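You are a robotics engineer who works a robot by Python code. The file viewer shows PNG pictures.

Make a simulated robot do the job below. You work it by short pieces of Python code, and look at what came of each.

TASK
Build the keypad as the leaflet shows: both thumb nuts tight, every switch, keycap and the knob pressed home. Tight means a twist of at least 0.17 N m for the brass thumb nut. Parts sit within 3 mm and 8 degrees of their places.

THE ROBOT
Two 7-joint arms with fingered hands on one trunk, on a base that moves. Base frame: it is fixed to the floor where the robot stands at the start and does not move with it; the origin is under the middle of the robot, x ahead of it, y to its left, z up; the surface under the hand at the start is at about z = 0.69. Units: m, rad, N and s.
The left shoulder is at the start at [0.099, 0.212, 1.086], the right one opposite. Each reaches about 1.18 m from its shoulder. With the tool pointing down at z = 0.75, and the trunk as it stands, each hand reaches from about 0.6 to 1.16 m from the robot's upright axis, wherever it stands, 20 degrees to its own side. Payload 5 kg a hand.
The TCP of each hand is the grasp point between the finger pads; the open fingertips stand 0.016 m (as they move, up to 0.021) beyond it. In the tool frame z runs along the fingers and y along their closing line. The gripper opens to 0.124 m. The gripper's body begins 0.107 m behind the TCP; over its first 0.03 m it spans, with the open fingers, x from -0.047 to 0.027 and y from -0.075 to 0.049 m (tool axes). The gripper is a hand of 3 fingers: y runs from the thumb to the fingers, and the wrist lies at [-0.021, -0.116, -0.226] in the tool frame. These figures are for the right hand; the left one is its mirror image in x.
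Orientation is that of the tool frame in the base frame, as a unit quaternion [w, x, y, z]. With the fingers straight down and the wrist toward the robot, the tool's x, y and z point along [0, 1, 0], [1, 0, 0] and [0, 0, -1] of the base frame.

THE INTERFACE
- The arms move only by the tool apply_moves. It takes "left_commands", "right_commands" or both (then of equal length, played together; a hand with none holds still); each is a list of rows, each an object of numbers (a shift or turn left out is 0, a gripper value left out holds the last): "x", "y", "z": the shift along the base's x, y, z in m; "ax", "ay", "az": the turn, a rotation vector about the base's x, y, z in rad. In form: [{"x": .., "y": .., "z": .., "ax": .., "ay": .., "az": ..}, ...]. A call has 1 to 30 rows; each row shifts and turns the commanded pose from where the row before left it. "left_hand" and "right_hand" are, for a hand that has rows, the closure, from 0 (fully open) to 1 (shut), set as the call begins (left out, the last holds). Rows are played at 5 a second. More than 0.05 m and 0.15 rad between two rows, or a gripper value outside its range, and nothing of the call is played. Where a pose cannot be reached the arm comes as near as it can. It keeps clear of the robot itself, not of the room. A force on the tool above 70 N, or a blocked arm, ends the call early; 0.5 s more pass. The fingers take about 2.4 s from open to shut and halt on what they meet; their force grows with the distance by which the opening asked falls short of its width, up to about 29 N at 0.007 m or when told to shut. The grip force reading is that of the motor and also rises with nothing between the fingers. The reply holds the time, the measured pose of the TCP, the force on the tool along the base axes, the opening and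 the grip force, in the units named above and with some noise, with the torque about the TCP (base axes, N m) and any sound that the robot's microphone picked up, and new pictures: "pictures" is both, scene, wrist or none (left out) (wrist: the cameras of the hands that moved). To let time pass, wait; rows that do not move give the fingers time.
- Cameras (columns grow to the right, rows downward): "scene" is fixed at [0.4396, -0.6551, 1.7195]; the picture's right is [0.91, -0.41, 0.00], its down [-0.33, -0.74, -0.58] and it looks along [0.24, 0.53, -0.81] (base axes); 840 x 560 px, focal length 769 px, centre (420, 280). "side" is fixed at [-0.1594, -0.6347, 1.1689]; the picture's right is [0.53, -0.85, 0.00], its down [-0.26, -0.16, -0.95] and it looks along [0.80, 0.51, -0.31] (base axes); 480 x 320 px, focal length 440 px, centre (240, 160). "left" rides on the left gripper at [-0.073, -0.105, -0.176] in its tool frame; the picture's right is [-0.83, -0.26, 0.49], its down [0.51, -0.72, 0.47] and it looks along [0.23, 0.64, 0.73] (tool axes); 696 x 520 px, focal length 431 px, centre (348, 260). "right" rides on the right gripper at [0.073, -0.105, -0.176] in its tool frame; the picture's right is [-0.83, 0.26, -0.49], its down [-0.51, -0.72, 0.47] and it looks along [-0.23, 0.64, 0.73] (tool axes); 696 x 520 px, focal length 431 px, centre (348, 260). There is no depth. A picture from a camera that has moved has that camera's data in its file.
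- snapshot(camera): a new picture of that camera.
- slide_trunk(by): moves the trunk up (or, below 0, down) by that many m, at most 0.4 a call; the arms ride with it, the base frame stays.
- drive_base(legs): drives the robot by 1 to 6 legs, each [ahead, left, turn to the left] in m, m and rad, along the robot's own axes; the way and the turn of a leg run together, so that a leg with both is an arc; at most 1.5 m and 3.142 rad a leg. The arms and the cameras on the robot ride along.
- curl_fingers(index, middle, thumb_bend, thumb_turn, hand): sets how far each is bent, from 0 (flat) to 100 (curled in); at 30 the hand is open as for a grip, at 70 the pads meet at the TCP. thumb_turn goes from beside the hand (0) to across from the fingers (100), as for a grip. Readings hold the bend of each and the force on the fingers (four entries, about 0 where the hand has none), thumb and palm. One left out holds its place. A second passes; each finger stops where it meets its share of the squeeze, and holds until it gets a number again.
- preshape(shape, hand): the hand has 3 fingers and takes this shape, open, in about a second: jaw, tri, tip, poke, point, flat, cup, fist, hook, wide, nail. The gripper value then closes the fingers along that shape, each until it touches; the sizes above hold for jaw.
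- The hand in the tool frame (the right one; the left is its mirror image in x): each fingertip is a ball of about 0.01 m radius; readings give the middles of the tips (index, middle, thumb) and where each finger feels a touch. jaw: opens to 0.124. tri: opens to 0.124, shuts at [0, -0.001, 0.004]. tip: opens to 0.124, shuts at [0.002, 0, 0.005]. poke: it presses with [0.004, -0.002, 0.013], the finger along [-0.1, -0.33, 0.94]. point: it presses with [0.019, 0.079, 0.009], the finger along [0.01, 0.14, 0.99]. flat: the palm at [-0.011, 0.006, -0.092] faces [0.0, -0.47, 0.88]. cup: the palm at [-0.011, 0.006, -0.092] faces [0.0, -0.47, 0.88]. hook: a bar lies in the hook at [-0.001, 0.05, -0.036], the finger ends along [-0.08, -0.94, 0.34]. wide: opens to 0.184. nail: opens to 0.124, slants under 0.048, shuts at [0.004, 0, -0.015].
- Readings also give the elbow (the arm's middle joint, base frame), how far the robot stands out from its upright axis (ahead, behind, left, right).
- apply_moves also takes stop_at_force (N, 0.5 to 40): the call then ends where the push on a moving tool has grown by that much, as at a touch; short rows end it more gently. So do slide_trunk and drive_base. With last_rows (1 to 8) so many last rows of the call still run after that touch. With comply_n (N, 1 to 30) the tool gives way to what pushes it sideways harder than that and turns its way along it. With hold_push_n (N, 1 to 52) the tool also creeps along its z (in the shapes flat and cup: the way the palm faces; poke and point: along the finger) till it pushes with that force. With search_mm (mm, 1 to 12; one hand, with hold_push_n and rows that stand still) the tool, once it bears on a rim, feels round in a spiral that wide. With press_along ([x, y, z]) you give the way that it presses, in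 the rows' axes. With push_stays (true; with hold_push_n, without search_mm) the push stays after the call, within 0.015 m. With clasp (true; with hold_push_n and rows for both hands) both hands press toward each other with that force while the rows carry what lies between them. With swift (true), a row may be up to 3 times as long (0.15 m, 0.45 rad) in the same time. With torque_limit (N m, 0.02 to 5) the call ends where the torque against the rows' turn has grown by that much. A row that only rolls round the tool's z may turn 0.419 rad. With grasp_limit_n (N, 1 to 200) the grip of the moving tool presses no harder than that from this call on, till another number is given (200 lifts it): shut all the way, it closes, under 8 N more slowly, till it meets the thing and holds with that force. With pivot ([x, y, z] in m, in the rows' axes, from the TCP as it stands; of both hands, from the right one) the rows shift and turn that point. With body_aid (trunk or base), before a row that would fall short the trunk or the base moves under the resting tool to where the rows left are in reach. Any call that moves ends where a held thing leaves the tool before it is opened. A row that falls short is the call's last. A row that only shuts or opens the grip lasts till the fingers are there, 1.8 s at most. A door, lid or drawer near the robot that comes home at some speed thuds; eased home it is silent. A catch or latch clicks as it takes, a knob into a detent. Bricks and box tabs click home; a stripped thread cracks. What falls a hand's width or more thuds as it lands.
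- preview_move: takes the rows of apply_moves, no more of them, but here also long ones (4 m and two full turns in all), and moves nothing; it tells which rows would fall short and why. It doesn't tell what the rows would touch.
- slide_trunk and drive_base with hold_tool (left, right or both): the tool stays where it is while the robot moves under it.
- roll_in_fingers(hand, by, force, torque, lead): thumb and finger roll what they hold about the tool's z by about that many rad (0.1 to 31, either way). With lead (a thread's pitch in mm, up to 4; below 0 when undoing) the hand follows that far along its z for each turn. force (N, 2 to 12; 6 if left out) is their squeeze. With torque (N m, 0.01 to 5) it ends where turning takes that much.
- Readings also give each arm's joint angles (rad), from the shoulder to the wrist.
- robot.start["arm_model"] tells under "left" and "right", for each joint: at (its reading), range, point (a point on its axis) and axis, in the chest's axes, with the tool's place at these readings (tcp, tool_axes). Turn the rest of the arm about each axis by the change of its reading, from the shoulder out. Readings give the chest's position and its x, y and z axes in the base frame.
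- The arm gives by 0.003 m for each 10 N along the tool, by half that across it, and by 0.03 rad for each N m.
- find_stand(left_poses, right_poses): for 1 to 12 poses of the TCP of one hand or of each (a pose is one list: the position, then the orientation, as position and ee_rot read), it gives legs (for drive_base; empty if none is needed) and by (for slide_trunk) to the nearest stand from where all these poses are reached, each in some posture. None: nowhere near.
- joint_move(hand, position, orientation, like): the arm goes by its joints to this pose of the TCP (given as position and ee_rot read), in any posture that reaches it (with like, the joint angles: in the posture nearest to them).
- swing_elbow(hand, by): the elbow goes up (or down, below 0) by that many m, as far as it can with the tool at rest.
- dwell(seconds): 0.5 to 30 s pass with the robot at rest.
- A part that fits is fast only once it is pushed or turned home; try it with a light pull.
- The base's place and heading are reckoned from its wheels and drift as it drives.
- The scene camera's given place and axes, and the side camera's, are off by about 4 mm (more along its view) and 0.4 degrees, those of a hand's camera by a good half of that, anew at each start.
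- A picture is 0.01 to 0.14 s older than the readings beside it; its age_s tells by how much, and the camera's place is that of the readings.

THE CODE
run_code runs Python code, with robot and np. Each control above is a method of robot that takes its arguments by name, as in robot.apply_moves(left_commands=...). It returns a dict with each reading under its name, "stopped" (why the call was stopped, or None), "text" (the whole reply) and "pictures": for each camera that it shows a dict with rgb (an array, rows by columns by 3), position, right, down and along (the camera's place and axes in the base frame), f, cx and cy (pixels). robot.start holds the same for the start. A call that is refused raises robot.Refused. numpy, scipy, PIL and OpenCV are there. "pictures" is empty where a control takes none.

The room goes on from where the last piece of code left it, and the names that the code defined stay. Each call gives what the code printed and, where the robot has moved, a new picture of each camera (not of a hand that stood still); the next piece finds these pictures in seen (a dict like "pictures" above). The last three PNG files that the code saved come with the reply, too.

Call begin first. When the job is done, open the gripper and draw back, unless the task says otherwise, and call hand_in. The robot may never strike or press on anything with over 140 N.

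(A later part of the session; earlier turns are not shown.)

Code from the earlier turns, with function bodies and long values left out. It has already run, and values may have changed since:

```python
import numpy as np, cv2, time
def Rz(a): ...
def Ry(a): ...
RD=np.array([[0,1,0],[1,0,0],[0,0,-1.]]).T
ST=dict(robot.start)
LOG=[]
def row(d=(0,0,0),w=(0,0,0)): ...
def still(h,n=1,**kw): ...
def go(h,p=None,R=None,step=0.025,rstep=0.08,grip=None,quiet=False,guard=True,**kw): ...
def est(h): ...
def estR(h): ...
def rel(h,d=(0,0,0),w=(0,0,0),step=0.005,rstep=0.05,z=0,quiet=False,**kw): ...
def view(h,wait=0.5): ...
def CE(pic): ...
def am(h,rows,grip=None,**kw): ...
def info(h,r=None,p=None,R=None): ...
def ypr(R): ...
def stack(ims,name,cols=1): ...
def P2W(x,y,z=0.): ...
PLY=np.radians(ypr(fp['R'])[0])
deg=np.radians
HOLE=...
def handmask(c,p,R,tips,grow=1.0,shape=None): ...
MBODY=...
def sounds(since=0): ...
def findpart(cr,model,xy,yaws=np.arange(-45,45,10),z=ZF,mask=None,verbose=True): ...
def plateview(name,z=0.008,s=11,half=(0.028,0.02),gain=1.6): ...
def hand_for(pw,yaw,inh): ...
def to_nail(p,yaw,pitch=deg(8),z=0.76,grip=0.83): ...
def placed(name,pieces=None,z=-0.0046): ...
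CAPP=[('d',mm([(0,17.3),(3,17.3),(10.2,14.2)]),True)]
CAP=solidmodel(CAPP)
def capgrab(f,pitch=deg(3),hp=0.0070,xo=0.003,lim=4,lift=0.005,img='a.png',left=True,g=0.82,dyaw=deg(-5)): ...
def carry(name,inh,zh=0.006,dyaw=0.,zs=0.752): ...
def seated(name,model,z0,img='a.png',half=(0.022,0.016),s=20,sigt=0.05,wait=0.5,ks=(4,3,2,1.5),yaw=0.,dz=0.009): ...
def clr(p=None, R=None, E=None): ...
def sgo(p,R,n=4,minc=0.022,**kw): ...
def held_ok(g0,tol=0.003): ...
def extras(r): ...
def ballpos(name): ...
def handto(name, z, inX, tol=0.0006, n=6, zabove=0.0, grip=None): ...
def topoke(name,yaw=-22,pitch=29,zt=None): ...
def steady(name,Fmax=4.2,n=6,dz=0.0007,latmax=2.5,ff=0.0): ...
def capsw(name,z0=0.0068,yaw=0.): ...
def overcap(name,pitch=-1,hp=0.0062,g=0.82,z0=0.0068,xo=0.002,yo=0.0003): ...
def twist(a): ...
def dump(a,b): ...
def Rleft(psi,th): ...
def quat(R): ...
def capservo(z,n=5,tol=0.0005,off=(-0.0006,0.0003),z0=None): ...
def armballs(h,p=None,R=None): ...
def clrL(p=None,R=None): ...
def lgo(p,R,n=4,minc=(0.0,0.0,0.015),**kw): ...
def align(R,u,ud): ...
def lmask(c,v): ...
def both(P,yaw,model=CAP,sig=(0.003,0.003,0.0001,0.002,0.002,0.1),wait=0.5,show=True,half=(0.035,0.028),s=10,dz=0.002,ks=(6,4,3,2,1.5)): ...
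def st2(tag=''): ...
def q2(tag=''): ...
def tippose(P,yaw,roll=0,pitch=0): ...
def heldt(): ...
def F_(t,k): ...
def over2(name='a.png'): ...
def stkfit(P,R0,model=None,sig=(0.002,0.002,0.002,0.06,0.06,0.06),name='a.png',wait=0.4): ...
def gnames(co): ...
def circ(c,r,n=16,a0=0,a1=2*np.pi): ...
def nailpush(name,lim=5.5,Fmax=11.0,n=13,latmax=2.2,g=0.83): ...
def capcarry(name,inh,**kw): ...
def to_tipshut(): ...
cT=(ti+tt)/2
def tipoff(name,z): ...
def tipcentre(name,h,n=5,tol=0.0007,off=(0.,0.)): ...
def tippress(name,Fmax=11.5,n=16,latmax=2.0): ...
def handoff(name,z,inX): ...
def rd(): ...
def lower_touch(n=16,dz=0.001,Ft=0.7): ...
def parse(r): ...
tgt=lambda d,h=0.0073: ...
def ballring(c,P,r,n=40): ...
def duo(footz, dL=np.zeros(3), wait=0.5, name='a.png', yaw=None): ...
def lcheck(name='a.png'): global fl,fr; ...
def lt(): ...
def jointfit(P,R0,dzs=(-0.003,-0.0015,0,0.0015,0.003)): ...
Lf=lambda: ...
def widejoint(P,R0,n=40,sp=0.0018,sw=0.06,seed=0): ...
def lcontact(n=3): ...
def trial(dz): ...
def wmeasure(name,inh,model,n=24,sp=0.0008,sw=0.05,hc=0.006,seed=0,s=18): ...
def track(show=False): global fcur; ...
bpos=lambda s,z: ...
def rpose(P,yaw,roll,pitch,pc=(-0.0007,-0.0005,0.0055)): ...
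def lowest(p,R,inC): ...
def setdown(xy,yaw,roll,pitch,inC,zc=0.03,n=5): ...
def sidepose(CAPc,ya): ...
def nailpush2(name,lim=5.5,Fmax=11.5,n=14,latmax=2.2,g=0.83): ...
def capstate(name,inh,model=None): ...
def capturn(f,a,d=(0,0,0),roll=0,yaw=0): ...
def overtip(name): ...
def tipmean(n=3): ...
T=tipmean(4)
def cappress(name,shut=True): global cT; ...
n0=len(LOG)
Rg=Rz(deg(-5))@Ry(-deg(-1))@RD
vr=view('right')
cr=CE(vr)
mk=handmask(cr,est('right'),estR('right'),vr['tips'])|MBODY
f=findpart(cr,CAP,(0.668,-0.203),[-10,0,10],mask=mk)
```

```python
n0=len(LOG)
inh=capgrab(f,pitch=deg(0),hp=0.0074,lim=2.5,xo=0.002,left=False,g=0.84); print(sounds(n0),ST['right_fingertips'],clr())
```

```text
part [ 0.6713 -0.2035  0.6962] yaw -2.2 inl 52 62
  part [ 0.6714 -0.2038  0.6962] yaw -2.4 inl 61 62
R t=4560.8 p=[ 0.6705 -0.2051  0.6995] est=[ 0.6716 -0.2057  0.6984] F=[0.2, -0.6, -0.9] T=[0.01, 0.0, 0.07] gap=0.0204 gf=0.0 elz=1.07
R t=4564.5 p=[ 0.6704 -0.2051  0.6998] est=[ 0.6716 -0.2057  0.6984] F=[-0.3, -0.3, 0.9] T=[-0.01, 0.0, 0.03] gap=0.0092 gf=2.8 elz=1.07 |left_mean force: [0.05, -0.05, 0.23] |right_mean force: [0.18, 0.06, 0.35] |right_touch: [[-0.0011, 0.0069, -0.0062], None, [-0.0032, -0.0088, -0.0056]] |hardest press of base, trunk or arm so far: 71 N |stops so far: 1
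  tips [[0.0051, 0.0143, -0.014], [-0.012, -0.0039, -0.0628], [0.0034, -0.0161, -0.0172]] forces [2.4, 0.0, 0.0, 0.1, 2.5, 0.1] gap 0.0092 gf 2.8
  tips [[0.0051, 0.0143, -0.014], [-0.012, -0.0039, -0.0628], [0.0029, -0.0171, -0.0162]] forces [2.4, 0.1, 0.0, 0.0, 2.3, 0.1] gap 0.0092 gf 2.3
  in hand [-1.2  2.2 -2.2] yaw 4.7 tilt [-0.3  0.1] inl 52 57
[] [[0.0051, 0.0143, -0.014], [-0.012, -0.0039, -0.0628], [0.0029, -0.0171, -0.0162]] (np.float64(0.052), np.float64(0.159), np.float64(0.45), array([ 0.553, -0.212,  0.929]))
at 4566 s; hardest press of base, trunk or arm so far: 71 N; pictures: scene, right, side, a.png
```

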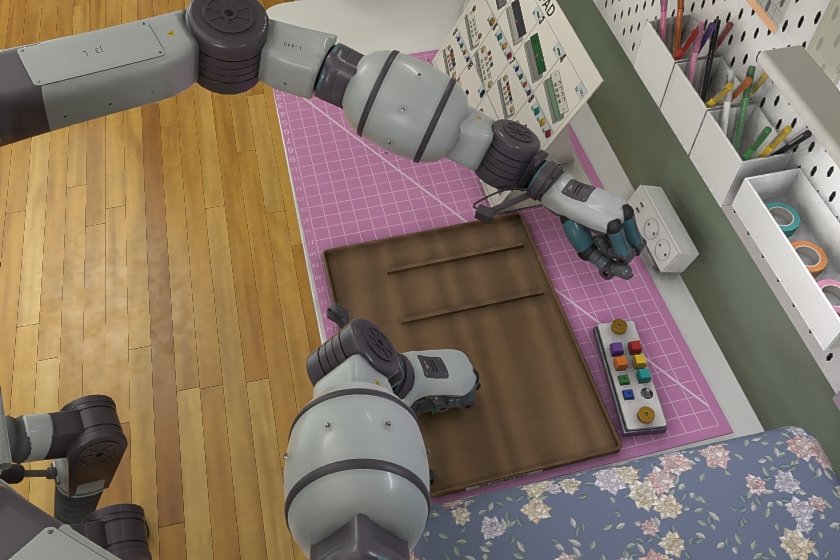

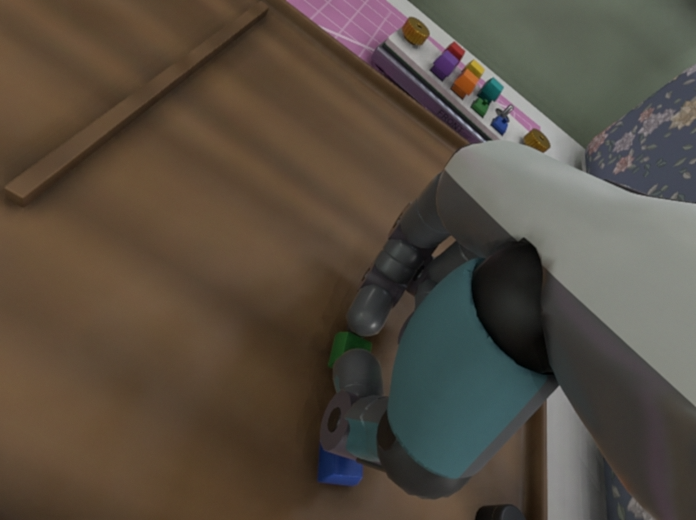

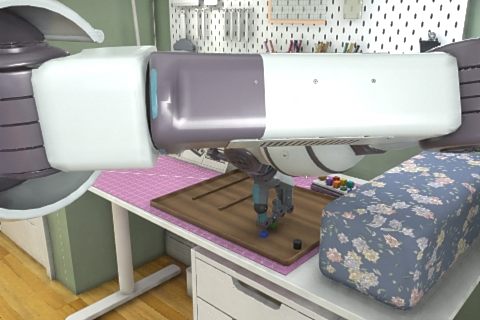

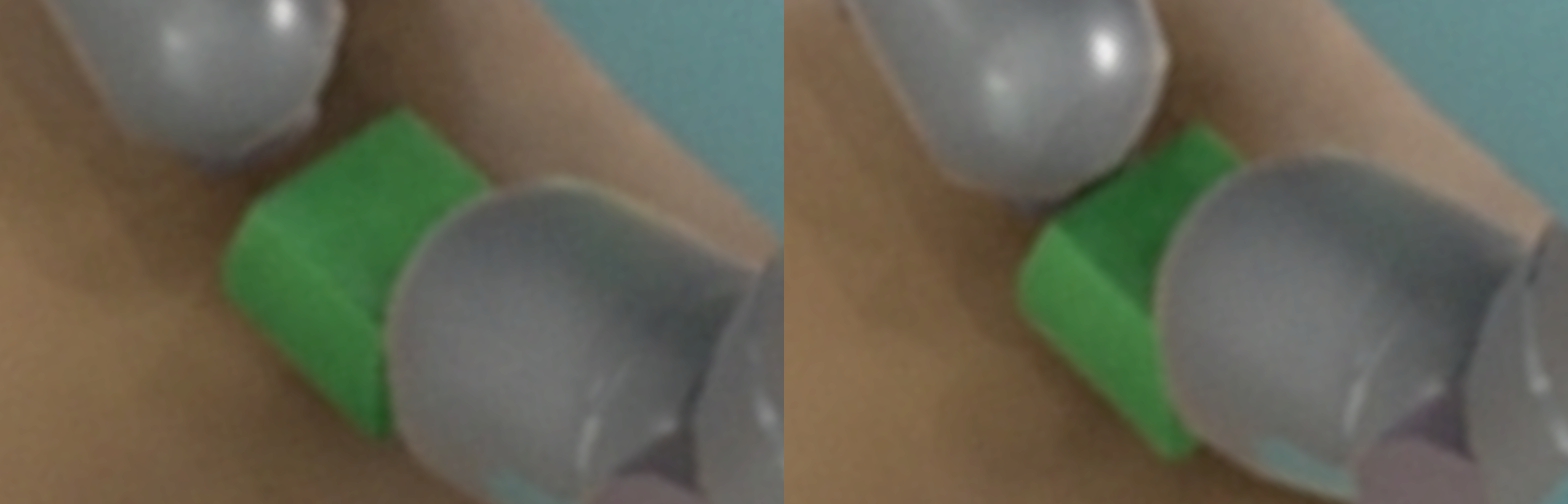

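```python
def capseek2(name,inh,off=(-0.0003,0.0005),n=26,zgoal=0.0094,seed=1,back=True):
    Rp=Rz(PLY); tg=P2W(HOLE[name][0]+off[0],HOLE[name][1]+off[1]); g0=ST['right_finger_gap']; why='steps'; rs=np.random.RandomState(seed); n0=len(LOG)
    for j in range(n):
        f=capstate(name,inh); F=f['F']; Q=f['Rt']@RD.T; cl=f['clear'] if back else 9
        e=Rp.T@((f['p']+f['pt']+Q@inh['p'])/2-tg); da=np.degrees(PLY)-ypr(f['R'])[0]; pit=-ypr(Q)[1]
        if sounds(n0): why='sound'; break
        if abs(ST['right_finger_gap']-g0)>0.003: why='slipped'; break
        if np.linalg.norm(e[:2])>0.005 or f['inl']<0.35*f['n']: why='lost'; break
        if np.abs(F).max()>2.3: why='force'; break
        a=0; yw=0
        if cl<1.6 and pit<12: a=-2.0
        if e[2]<0.0102:
            if e[2]<zgoal and np.abs(F).max()<1.0 and a==0: why='down'; break
            d=np.array([*np.clip(F[:2]*0.0005*(np.abs(F[:2])>0.55),-0.0006,0.0006),-0.0006 if (e[2]>=zgoal and F[2]<0.9 and a==0) else 0])
            if F[2]>=0.9 and np.abs(F[:2]).max()<0.55: d[:2]=-e[:2]*0.7+rs.randn(2)*0.0002
        elif F[2]>0.65:
            d=-e*0.7; d[2]=0.0007 if (F[2]>1.3 or np.linalg.norm(F[:2])>1.2) else 0
            if np.abs(e[:2]).max()<0.0004: d[:2]=rs.randn(2)*0.0004
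        else:
            d=-e*0.5; far=np.abs(e[:2]).max()>0.00065 or abs(da)>2.2
            d[2]=-min(0.0015,max(0.0007,(e[2]-0.012)*0.5)) if (e[2]>0.0132 or not far) else 0
            if abs(da)>1.2 and e[2]>0.0112: yw=da*0.6
        r=capturn(f,a,d,yaw=yw)
        if r['stopped']: why='stopped'; break
    print('  seek ends:',why); f['why']=why; return f
n0=len(LOG); g0=ST['right_finger_gap']
rel('right',(0,0,0.045),step=0.006,quiet=True); print(held_ok(g0))
go('right',[0.80,-0.24,0.759],Rz(deg(-18))@Ry(-deg(4))@RD,step=0.018,rstep=0.06,quiet=True); print(clr(),clrL())
inh['pitch']=deg(6.5)
if held_ok(g0):
    carry('green',inh,zh=0.0175,zs=0.757); print(clr(),clrL())
    if held_ok(g0): f=capseek2('green',inh)
print(sounds(n0)); stack(plateview('green',0.010,14,(0.028,0.018)),'a.png',2)
```

```text
gap 0.0092 2.3 2.3 held
True
(np.float64(0.095), np.float64(0.206), np.float64(0.332), array([ 0.668, -0.22 ,  0.976])) (0.115, -0.032, 0.139, array([0.901, 0.056, 0.884]))
   gap 0.0092 2.2 2.0 held
R t=4577.2 p=[ 0.935  -0.2885  0.7365] est=[ 0.9346 -0.2878  0.7374] F=[0.6, -0.1, 0.2] T=[0.0, -0.01, -0.02] gap=0.0092 gf=2.5 elz=1.09 eR=[-0.004, 0.0, -0.007] |right_touch: [[-0.0013, 0.0067, -0.0057], None, [-0.0028, -0.0086, -0.0052]] |hardest press of base, trunk or arm so far: 71 N |stops so far: 1
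(np.float64(0.078), np.float64(0.179), np.float64(0.203), array([ 0.797, -0.251,  0.949])) (0.115, -0.014, 0.063, array([0.894, 0.036, 0.884]))
   gap 0.0092 2.1 2.0 held
   seen [ 1.84 -1.55 15.82] [-0.9 -7.9  0. ] 109 124 F [ 0.2  0.1 -0.1] 0.0092 2.2 1.9 hand pitch 6.5 ball [  2.1 -12.5  33.1] clear 7.2
   seen [-0.51  0.16 14.64] [ 0.  -8.8  0.2] 111 127 F [-0.1  0.3  0.1] 0.0092 2.1 2.0 hand pitch 6.5 ball [ -0.2 -10.9  31.8] clear 6.8
   seen [ 0.44  0.07 13.23] [ 0.2 -8.8 -0.1] 111 122 F [ 0.4  0.2 -0.1] 0.0092 2.1 1.9 hand pitch 6.5 ball [  0.8 -11.   30.3] clear 5.0
   seen [-0.5   0.87 13.6 ] [-0.1 -9.1  0. ] 107 120 F [0.1 0.1 0.1] 0.0092 2.0 2.0 hand pitch 6.5 ball [ -0.2 -10.2  30.7] clear 5.9
   seen [-0.49  0.79 13.57] [-0.  -9.1  0.1] 105 116 F [ 0.3 -0.2 -0.1] 0.0092 2.1 2.0 hand pitch 6.5 ball [ -0.2 -10.2  30.7] clear 5.9
   seen [-0.4   0.75 12.42] [ 0.1 -8.9 -0.2] 106 122 F [ 0.1 -0.1 -0. ] 0.0092 2.2 2.0 hand pitch 6.5 ball [ -0.2 -10.2  29.6] clear 4.9
   seen [-0.61  0.95 11.61] [ 0.7 -8.9  0.4] 106 123 F [ 0.1  0.4 -0.1] 0.0092 2.2 2.0 hand pitch 6.5 ball [ -0.1 -10.2  28.6] clear 4.0
   seen [-0.76  1.07 10.74] [ 1.  -9.8  1.2] 103 124 F [-0.1  0.   0. ] 0.0092 2.1 1.9 hand pitch 6.5 ball [ -0.2 -10.2  27.6] clear 3.1
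   seen [ 0.16  0.   10.72] [ 0.4 -8.8  1.9] 98 116 F [0.5 0.4 0.4] 0.0092 2.2 2.0 hand pitch 6.5 ball [  0.7 -11.3  27.6] clear 2.7
   seen [-0.84  0.39  9.59] [ 0.7 -9.5  3.9] 90 120 F [0.1 0.  0. ] 0.0092 2.1 2.1 hand pitch 6.5 ball [ -0.3 -11.3  26.2] clear 2.1
   seen [-0.96  0.52  9.69] [  0.8 -10.1   4.8] 90 116 F [0.  0.1 0.2] 0.0092 2.1 2.0 hand pitch 6.5 ball [ -0.3 -11.2  26.3] clear 2.1
   seen [-0.33 -0.48  7.87] [  0.5 -10.1   4.2] 80 118 F [0.4 0.1 0.9] 0.0093 2.8 1.9 hand pitch 6.5 ball [  0.  -11.3  24.8] clear 0.8
   seen [-0.26  1.17  7.98] [  1.3 -12.7   2.9] 86 126 F [0.6 0.9 1.4] 0.0091 3.2 2.5 hand pitch 8.3 ball [ -0.5 -10.3  25.3] clear 1.6
   seen [-0.02  1.14  7.91] [  1.3 -14.7   2.4] 87 125 F [ 1.1 -0.1  2. ] 0.0096 3.8 2.4 hand pitch 10.3 ball [ -1.3 -10.2  25.6] clear 2.3
   seen [0.96 0.15 7.45] [  0.7 -13.9   2.4] 83 123 F [-0.5  0.6  2.3] 0.0093 2.6 3.5 hand pitch 10.3 ball [ -0.7 -11.   25.4] clear 1.7
   seen [0.67 0.13 7.58] [  1.  -13.4   2.1] 85 121 F [-0.5  0.7  0.4] 0.0093 2.5 2.8 hand pitch 10.3 ball [ -0.9 -11.   25.6] clear 2.0
  seek ends: down
[]
at 4594 s; hardest press of base, trunk or arm so far: 71 N; pictures: scene, right, left, side, a.png
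```

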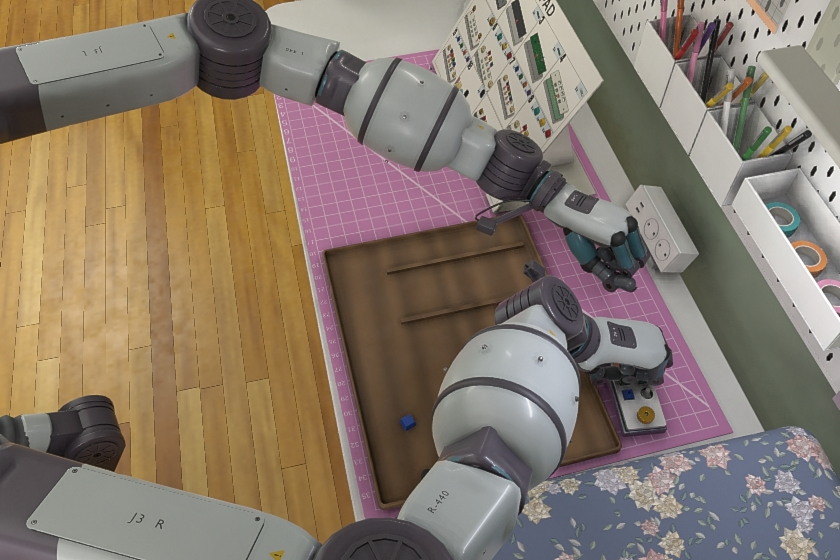

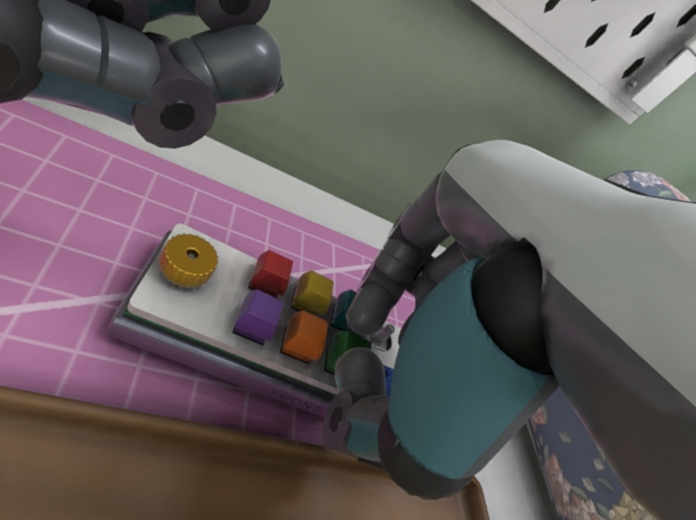

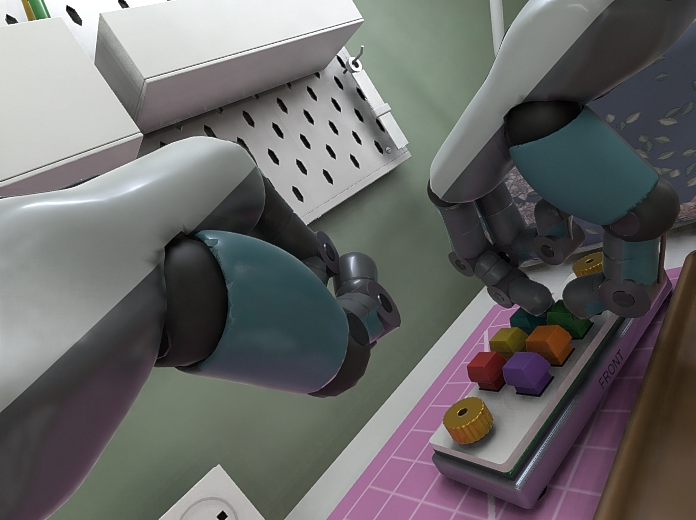

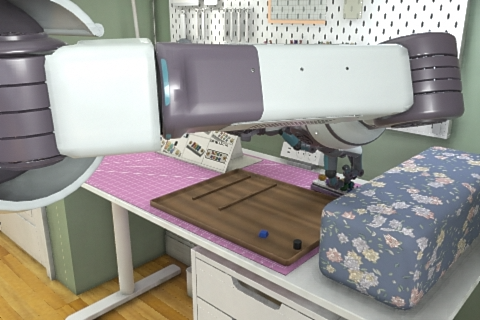

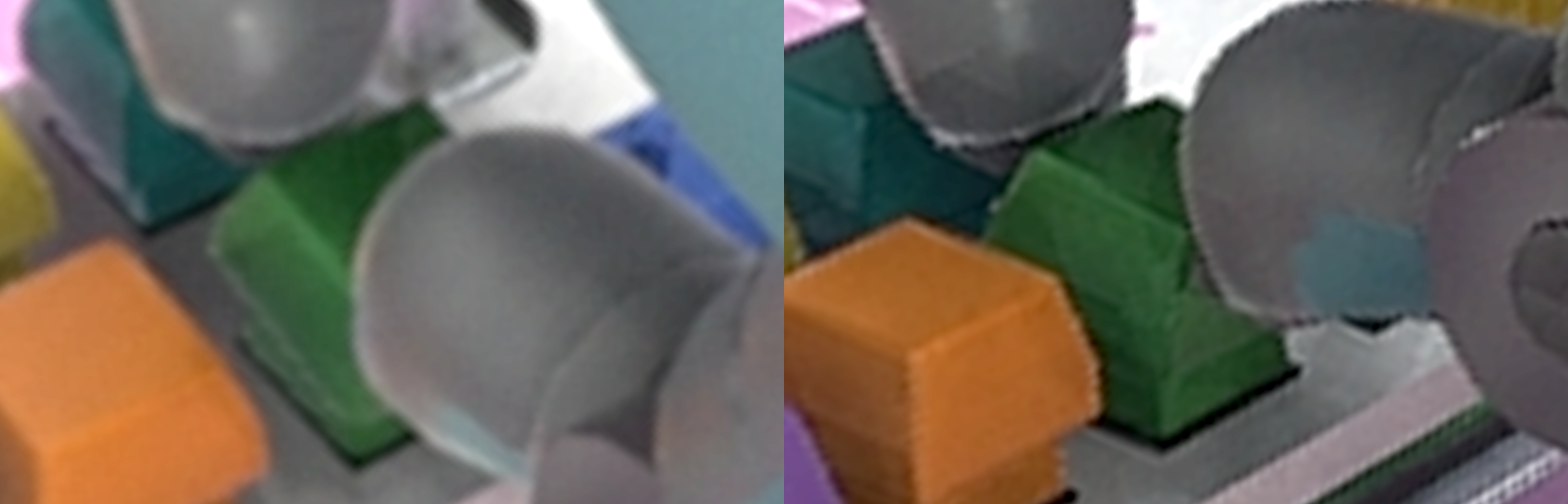

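```python
n0=len(LOG); Rp=Rz(PLY)
capturn(f,0,(-0.0003,0.0002,0.0008)); f=capstate('green',inh)
r=am('right',[row(Rp@[-0.0005,0,0.0013]),row(Rp@[0,0,0.0012]),row((0,0,0.001)),row(),row(),row()],grip=0.895); print(ST['right_mean force'],ST['right_finger_gap'],ST['right_finger forces'],ST['right_fingertips'],extras(r))
i1=plateview('green',0.010,14,(0.028,0.018))
if max(ST['right_finger forces'])<0.6 and not sounds(n0):
    rel('right',Rp@[-0.001,0,0.012],step=0.002,quiet=True); rel('right',(0,0,0.02),step=0.006,quiet=True)
    f=seated('green',CAP,0.0072,img=None)
print(sounds(n0)); stack(i1+plateview('green',0.010,14,(0.028,0.018)),'a.png',2)
```

```text
seen [0.75 0.09 7.53] [  1.3 -13.3   2. ] 96 128 F [ 0.3 -0.3  0. ] 0.0093 2.2 2.4 hand pitch 10.3 ball [ -0.9 -11.   25.7] clear 2.1
[-0.25, 0.12, -0.09] 0.013 [0.0, 0.0, 0.1, 0.0, 0.1, 0.0] [[0.0045, 0.0166, -0.0134], [-0.0133, -0.0035, -0.0571], [0.0029, -0.0167, -0.0174]] []
  green sits at [-0.88  0.51  6.81] [ 0.9  0.9 -1.8] inl 107 166 plate [455, 470] [-0.5  0.6]
[]
at 4600 s; hardest press of base, trunk or arm so far: 71 N; pictures: scene, right, side, a.png
```

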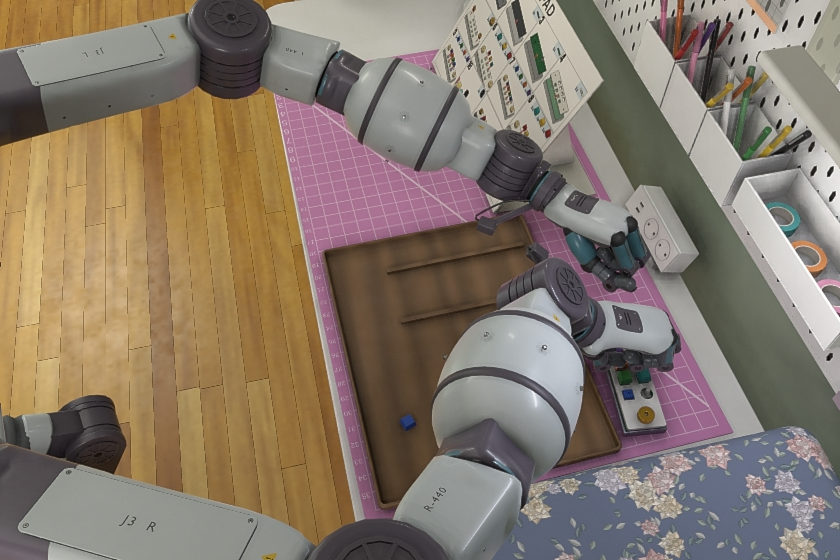

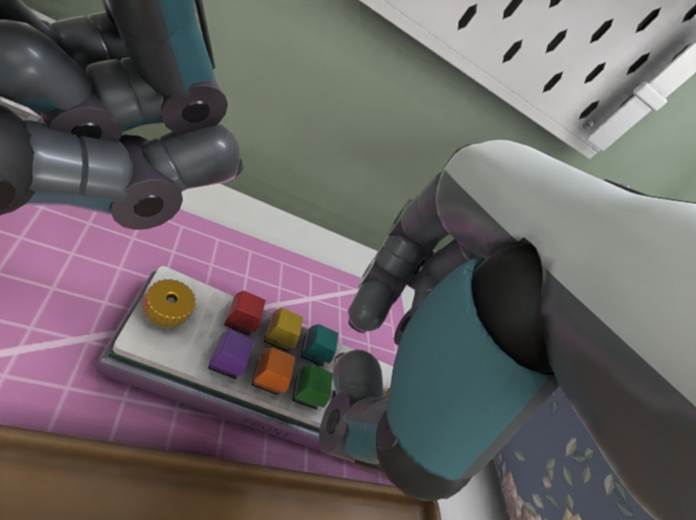

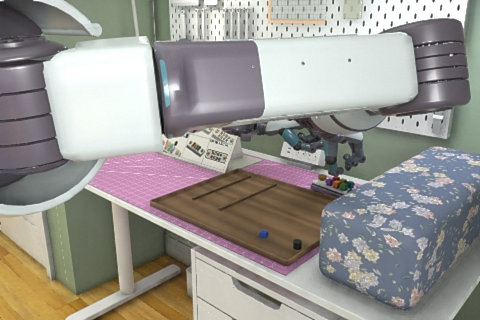

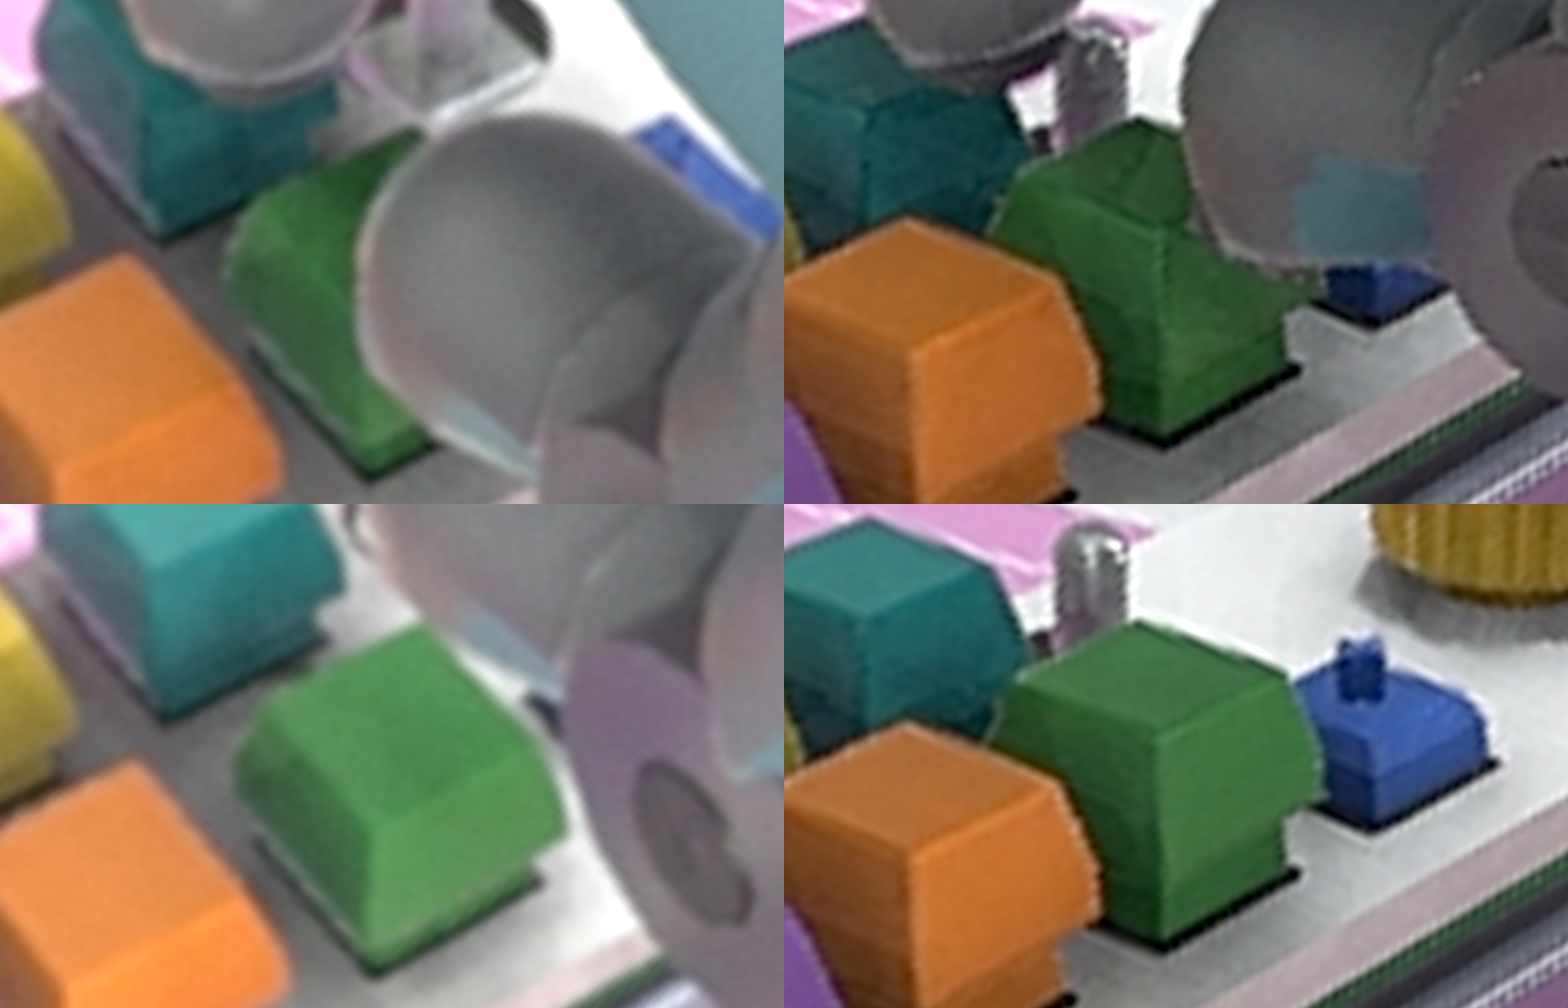

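```python
n0=len(LOG)
placed('green',CAPP,0.0068)
why=cappress('green')
f=seated('green',CAP,0.0068,img=None); print(sounds(n0))
stack(plateview('green',0.010,12,(0.032,0.021)),'a.png',2)
```

```text
[[4.2, 7.1, 6.3], [0.6, -9.0, 2.9]]
  stage 1 gap to cover 0.104 table 0.209 bin 0.207 elbow [0.4695, -0.5189, 1.1097] 
  stage 2 gap to cover 0.105 table 0.211 bin 0.197 elbow [0.4736, -0.5115, 1.1045] 
  stage 3 gap to cover 0.106 table 0.212 bin 0.187 elbow [0.4782, -0.5065, 1.1022] 
  stage 4 gap to cover 0.107 table 0.213 bin 0.177 elbow [0.479, -0.5004, 1.1017] 
(0.115, -0.014, 0.051, array([0.894, 0.036, 0.884]))
   tips off [ 0.1 -0.7  1.7] F [-0.4 -0.1 -0.2] 0.1 0.0
   tips off [0.1 0.3 0.8] F [-0.1  0.   0.3] 0.0 0.0
   tips off [0.1 0.2 3.9] F [0.  0.2 0.3] 0.1 0.0
   tips off [-0.8  0.1  0.8] F [-0.3  0.2  0.1] 0.0 0.0
   tips off [-0.8  0.1 -0.3] F [ 0.3 -0.2  0.1] 0.0 0.0
   tips off [-0.8  0.1 -0.3] F [0.  0.  0.3] 0.0 0.0
   tips off [ 0.1  0.1 -0.1] F [-0.2 -0.1 -0.1] 0.0 0.0
True (0.115, -0.014, 0.048, array([0.894, 0.036, 0.884])) []
   F [-0.1 -0.3  0.3] 0.1 0.0 z 33.0 [[4.0, 7.0, 6.0], [1.0, -9.0, 3.0]] []
   F [-0.   0.3 -0.1] 0.0 0.0 z 32.0 [[4.0, 7.0, 6.0], [1.0, -9.0, 3.0]] []
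   F [-0.3  0.3  0.7] 0.0 0.0 z 30.9 [[4.0, 7.0, 6.0], [1.0, -9.0, 3.0]] []
   F [0.2 0.2 1.6] 0.0 0.1 z 30.6 [[4.0, 7.0, 6.0], [1.0, -9.0, 3.0]] []
   F [ 0.3 -0.1  3.2] 0.0 0.0 z 31.4 [[4.0, 7.0, 6.0], [1.0, -9.0, 3.0]] []
   F [0.5 0.9 4.6] 0.0 0.0 z 31.2 [[4.0, 7.0, 6.0], [1.0, -9.0, 3.0]] []
   F [ 0.4 -0.1  6.6] 0.0 0.0 z 31.0 [[4.0, 7.0, 6.0], [1.0, -9.0, 3.0]] []
   F [ 0.4 -0.1  6.2] 0.0 0.1 z 31.0 [[4.0, 7.0, 6.0], [1.0, -9.0, 3.0]] []
   F [-0.3 -0.5  8. ] 7.9 0.0 z 30.9 [[4.0, 7.0, 6.0], [1.0, -9.0, 3.0]] []
   F [-0.4 -0.7  9.8] 8.5 8.7 z 29.5 [[4.0, 7.0, 6.0], [-0.0, -8.0, 5.0]] ['heard: snap']
  press ends: sound [('time_s: 4628.8', 'heard: snap')]
  green sits at [-0.69  0.83  7.41] [0.8 1.4 1.2] inl 119 169 plate [469, 469] [-0.5  0.6]
[('time_s: 4628.8', 'heard: snap')]
at 4631 s; hardest press of base, trunk or arm so far: 71 N; pictures: scene, right, side, a.png
```

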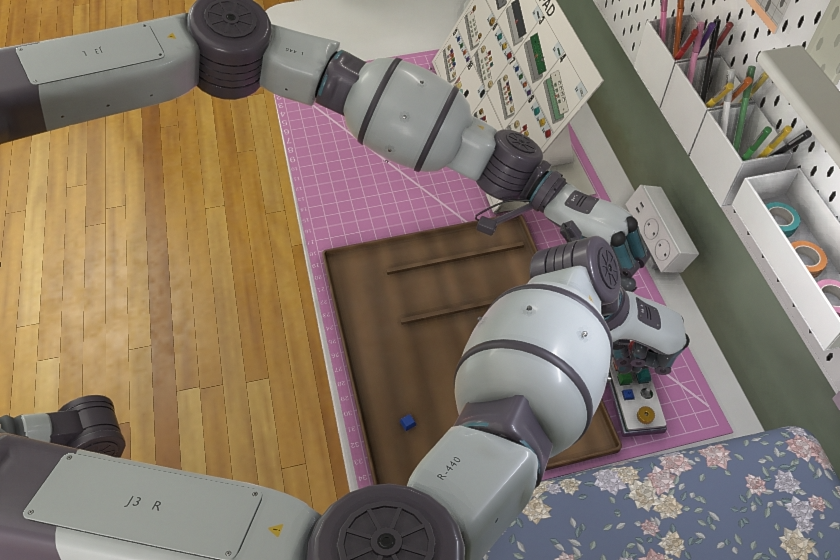

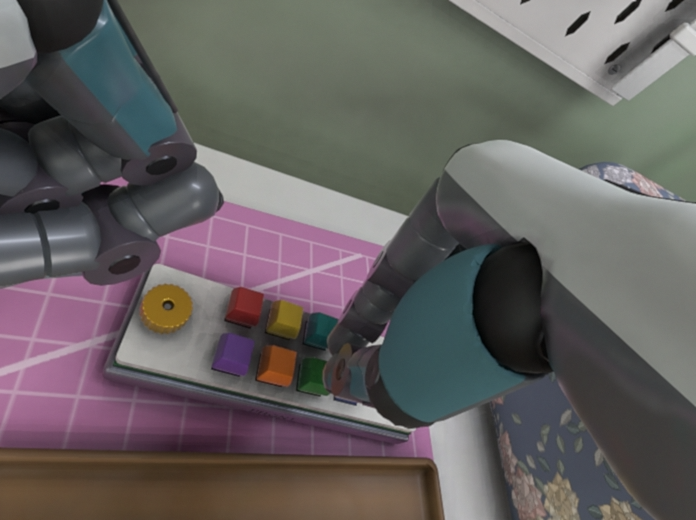

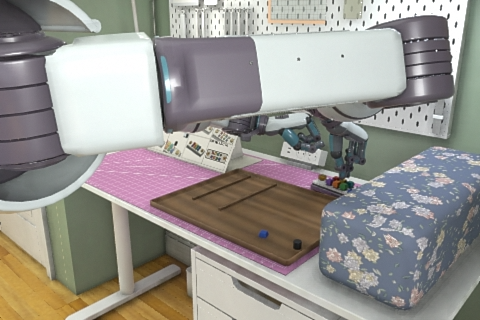

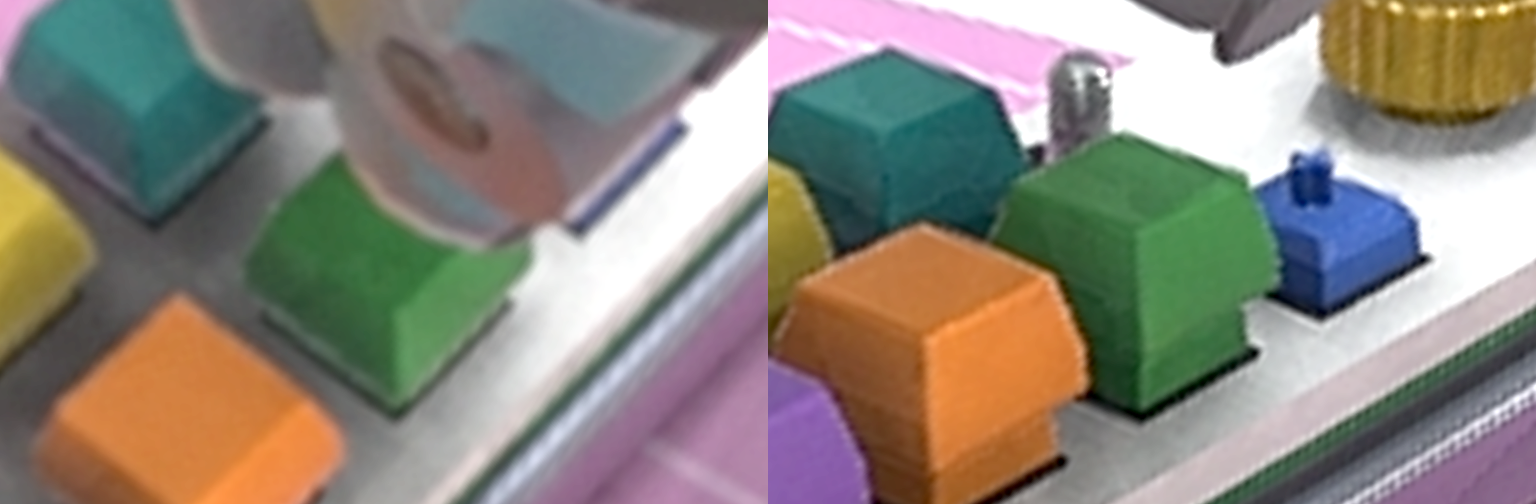

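```python
n0=len(LOG)
go('right',[*est('right')[:2],0.785],estR('right'),step=0.008,quiet=True)
still('right',5,grip=0.8)
go('right',[0.82,-0.24,0.79],Rz(deg(-15))@Ry(-deg(2))@RD,step=0.025,quiet=True); print(clr(),clrL())
Rg=Rz(deg(2.8))@Ry(-deg(0))@RD; pb=np.array([0.6215,-0.211,0.698])
sgo(np.array([0.6215,-0.211,0.775]),Rg,step=0.02)
to_nail((0.6215,-0.209),deg(2.8),deg(0),z=0.765,grip=0.83); info('right'); print(clr(),clr(pb,Rg))
vr=view('right'); cr=CE(vr); mk=handmask(cr,est('right'),estR('right'),vr['tips'])|MBODY
f=findpart(cr,CAP,(0.6215,-0.209),[-2,8,18],mask=mk)
if clr(pb,Rg)[0]>0.04:
    inh=capgrab(f,pitch=deg(0),hp=0.0070,lim=2.5,xo=0.002,left=False,g=0.84); print(ST['right_fingertips'],clr())
print(sounds(n0))
```

```text
(np.float64(0.123), np.float64(0.24), np.float64(0.304), array([ 0.695, -0.227,  1.01 ])) (0.115, -0.014, 0.119, array([0.894, 0.036, 0.884]))
  stage 1 gap to cover 0.118 table 0.237 bin 0.353 elbow [0.4019, -0.5847, 1.123] 
  stage 2 gap to cover 0.117 table 0.237 bin 0.397 elbow [0.3811, -0.5958, 1.123] 
  stage 3 gap to cover 0.112 table 0.233 bin 0.440 elbow [0.3571, -0.6178, 1.1184] 
  stage 4 gap to cover 0.108 table 0.231 bin 0.487 elbow [0.3354, -0.6298, 1.1137] 
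R t=4645.1 p=[ 0.6214 -0.2127  0.7652] est=[ 0.6214 -0.2131  0.7648] F=[0.2, -1.1, 0.3] T=[0.02, -0.02, 0.01] gap=0.0215 gf=0.1 elz=1.12
(np.float64(0.1), np.float64(0.221), np.float64(0.487), array([ 0.506, -0.239,  0.991])) (np.float64(0.05), np.float64(0.154), np.float64(0.491), array([ 0.507, -0.238,  0.924]))
  part [ 0.6222 -0.2092  0.6962] yaw 7.6 inl 98 98
  part [ 0.6218 -0.2088  0.6962] yaw 8.3 inl 59 63
  part [ 0.6222 -0.2086  0.6962] yaw 7.9 inl 61 62
R t=4651.1 p=[ 0.6219 -0.211   0.6986] est=[ 0.6228 -0.2106  0.6979] F=[0.0, 1.1, 0.2] T=[-0.01, 0.01, 0.02] gap=0.0203 gf=0.0 elz=1.09
R t=4654.9 p=[ 0.6218 -0.2109  0.6989] est=[ 0.6228 -0.2106  0.6979] F=[-0.5, 0.1, 0.8] T=[0.03, 0.01, 0.0] gap=0.0088 gf=2.8 elz=1.09 |left_mean force: [0.02, 0.05, -0.03] |right_mean force: [-0.06, 0.14, 0.62] |right_touch: [[-0.0006, 0.0072, -0.0063], None, [-0.0032, -0.0096, -0.006]] |hardest press of base, trunk or arm so far: 71 N |stops so far: 1
  tips [[0.0041, 0.014, -0.0143], [-0.0127, -0.0039, -0.0619], [0.0028, -0.0171, -0.0162]] forces [2.2, 0.1, 0.0, 0.1, 2.4, 0.0] gap 0.0088 gf 2.8
  tips [[0.0041, 0.014, -0.0143], [-0.0127, -0.0039, -0.0619], [0.0021, -0.0165, -0.016]] forces [2.0, 0.0, 0.0, 0.0, 2.1, 0.1] gap 0.0087 gf 2.2
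  in hand [-1.6  2.1 -1.7] yaw 7.6 tilt [-0.2  0.1] inl 56 58
[[0.0041, 0.014, -0.0143], [-0.0127, -0.0039, -0.0619], [0.0021, -0.0165, -0.016]] (np.float64(0.05), np.float64(0.159), np.float64(0.489), array([ 0.508, -0.237,  0.929]))
[]
at 4656 s; hardest press of base, trunk or arm so far: 71 N; pictures: scene, right, side, a.png
```

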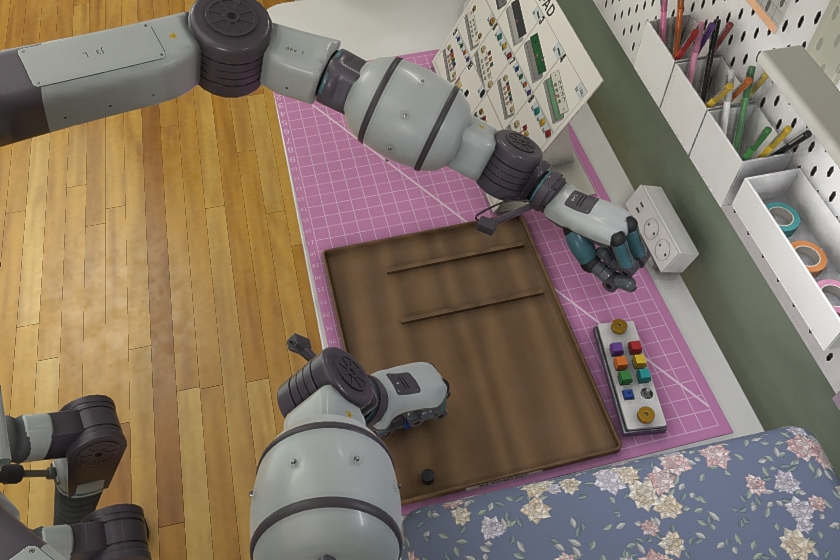

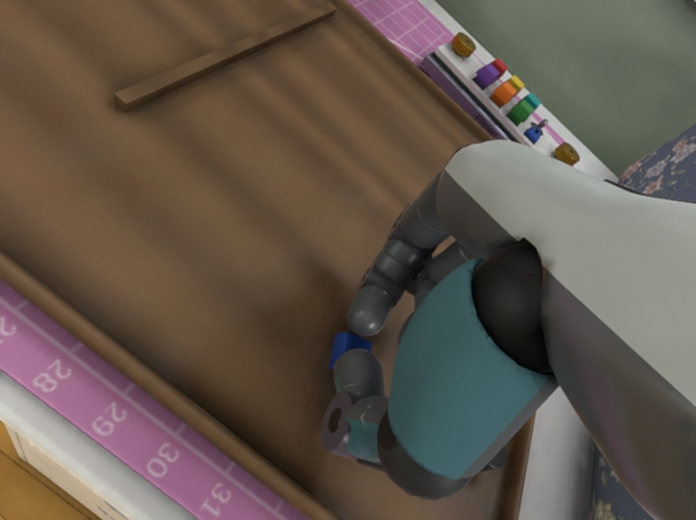

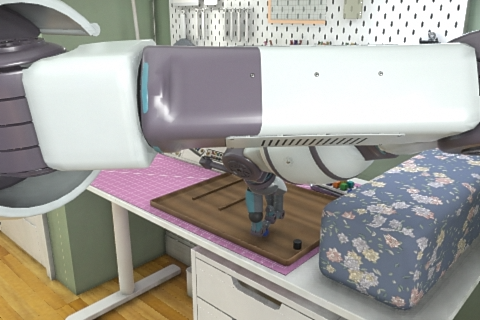

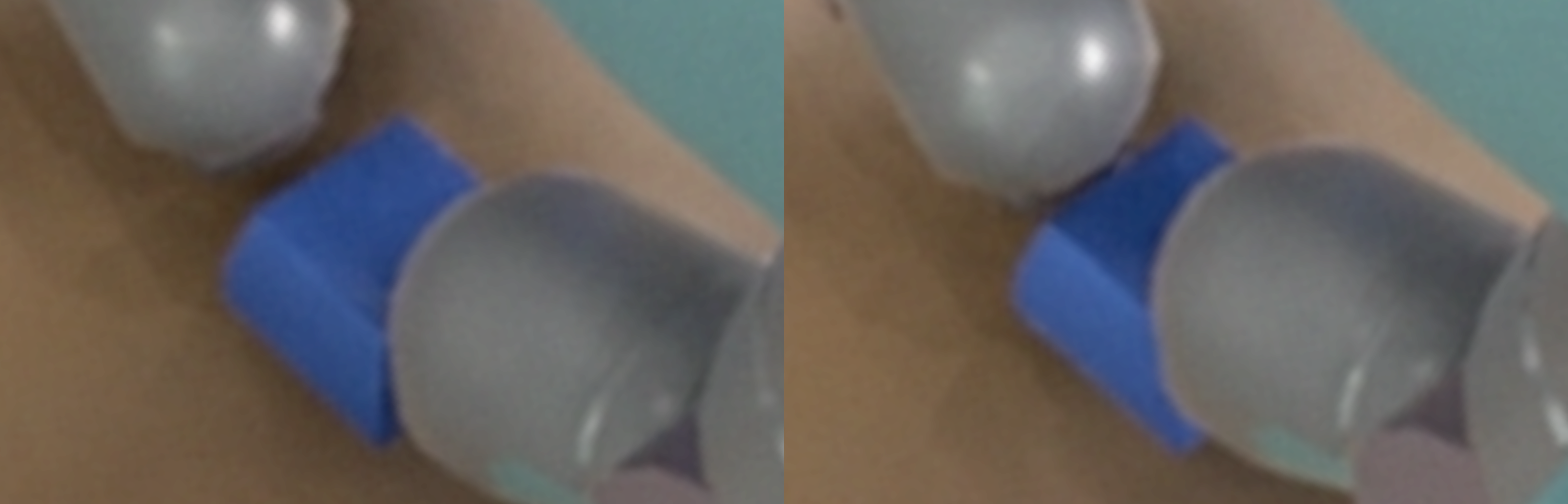

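```python
n0=len(LOG); g0=ST['right_finger_gap']
rel('right',(0,0,0.05),step=0.006,quiet=True); print(held_ok(g0))
go('right',[0.80,-0.25,0.762],Rz(deg(-20))@Ry(-deg(1))@RD,step=0.018,rstep=0.06,quiet=True); print(clr(),clrL())
inh['pitch']=deg(1)
print('at place',clr(*hand_for(P2W(*HOLE['blue'],0.008),PLY,inh)))
if held_ok(g0):
    carry('blue',inh,zh=0.0175,zs=0.757); print(clr(),clrL())
    if held_ok(g0): f=capseek2('blue',inh,off=(-0.0006,0.0005),back=False)
print(sounds(n0)); stack(plateview('blue',0.010,14,(0.028,0.018)),'a.png',2)
```

```text
gap 0.0088 2.1 2.0 held
True
(np.float64(0.106), np.float64(0.214), np.float64(0.318), array([ 0.68 , -0.229,  0.984])) (0.115, -0.014, 0.123, array([0.894, 0.036, 0.884]))
at place (np.float64(0.077), np.float64(0.182), np.float64(0.184), array([ 0.81 , -0.277,  0.952]))
   gap 0.0088 2.1 1.9 held
R t=4667.1 p=[ 0.928  -0.3104  0.7381] est=[ 0.9276 -0.3104  0.7375] F=[0.6, -0.5, -0.5] T=[-0.03, -0.04, 0.01] gap=0.0088 gf=2.7 elz=1.11 eR=[0.0, 0.001, -0.003] |right_touch: [[0.0003, 0.0064, -0.0055], None, [-0.003, -0.0092, -0.0058]] |hardest press of base, trunk or arm so far: 71 N |stops so far: 1
(np.float64(0.086), np.float64(0.191), np.float64(0.183), array([ 0.811, -0.277,  0.961])) (0.116, 0.004, 0.056, array([0.888, 0.018, 0.884]))
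   gap 0.0088 1.9 1.9 held
   seen [ 1.76 -0.7  17.87] [-1.2 -1.5  0.7] 98 113 F [-0.2  0.  -0.1] 0.0088 1.9 1.9 hand pitch 0.9 ball [  3.7 -37.4  33.7] clear 7.4
   seen [ 0.03 -0.38 16.57] [-0.7 -0.8  0.4] 96 117 F [-0.1  0.2 -0.4] 0.0088 2.0 1.9 hand pitch 0.9 ball [  2.1 -36.8  32.5] clear 6.6
   seen [ 0.13  0.64 15.23] [-0.6 -0.9  0.4] 100 114 F [0.1 0.1 0.1] 0.0088 1.9 1.8 hand pitch 0.9 ball [  2.2 -35.9  31. ] clear 5.2
   seen [-2.1   0.86 13.31] [-0.5 -0.4  0.3] 112 126 F [-0.2 -0.2 -0. ] 0.0088 1.9 1.9 hand pitch 0.9 ball [  0.2 -35.7  29. ] clear 4.2
   seen [-0.73  0.57 12.96] [-0.5 -0.3  0.3] 108 114 F [-0.1  0.1 -0. ] 0.0088 1.9 1.9 hand pitch 0.9 ball [  1.6 -36.   28.7] clear 3.2
   seen [-0.72  0.52 11.97] [-0.6 -0.3  0. ] 106 121 F [-0.1  0.2 -0.1] 0.0088 2.0 1.9 hand pitch 0.8 ball [  1.6 -36.   27.7] clear 2.4
   seen [ 0.37  1.69 12.2 ] [-0.1 -1.3  1.5] 97 112 F [-0.2  0.3 -0.2] 0.0088 2.0 1.9 hand pitch 0.9 ball [  2.8 -35.   27.6] clear 1.8
   seen [-0.69  0.53 11.96] [-0.2 -0.4  0.2] 109 116 F [-0.4  0.2 -0.1] 0.0088 1.8 1.9 hand pitch 0.9 ball [  1.6 -36.   27.7] clear 2.4
   seen [-0.65  0.62 10.94] [0.4 0.1 0.7] 100 122 F [ 0.2 -0.1  0.1] 0.0088 1.9 1.9 hand pitch 0.9 ball [  1.7 -35.9  26.7] clear 1.4
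   seen [ 0.08  0.54 10.32] [0.6 0.7 1.1] 89 114 F [-0.4 -0.1  0.2] 0.0088 2.0 2.4 hand pitch 0.9 ball [  2.6 -36.   25.8] clear 0.2
   seen [-0.7   0.56 10.16] [0.5 0.6 1.2] 96 122 F [ 0.   0.2 -0.1] 0.0088 2.0 1.9 hand pitch 0.9 ball [  1.6 -36.   25.8] clear 0.7
   seen [-0.75  0.66 10.18] [0.1 0.6 1.1] 93 113 F [ 0.2 -0.2  0. ] 0.0088 2.0 2.0 hand pitch 0.8 ball [  1.6 -35.9  25.8] clear 0.7
   seen [-0.94  0.79  9.32] [-0.2  0.4  1.2] 93 116 F [ 0.1 -0.1 -0.1] 0.0088 2.0 2.0 hand pitch 0.9 ball [  1.6 -35.9  24.9] clear -0.1
  seek ends: down
[]
at 4681 s; hardest press of base, trunk or arm so far: 71 N; pictures: scene, right, left, side, a.png
```

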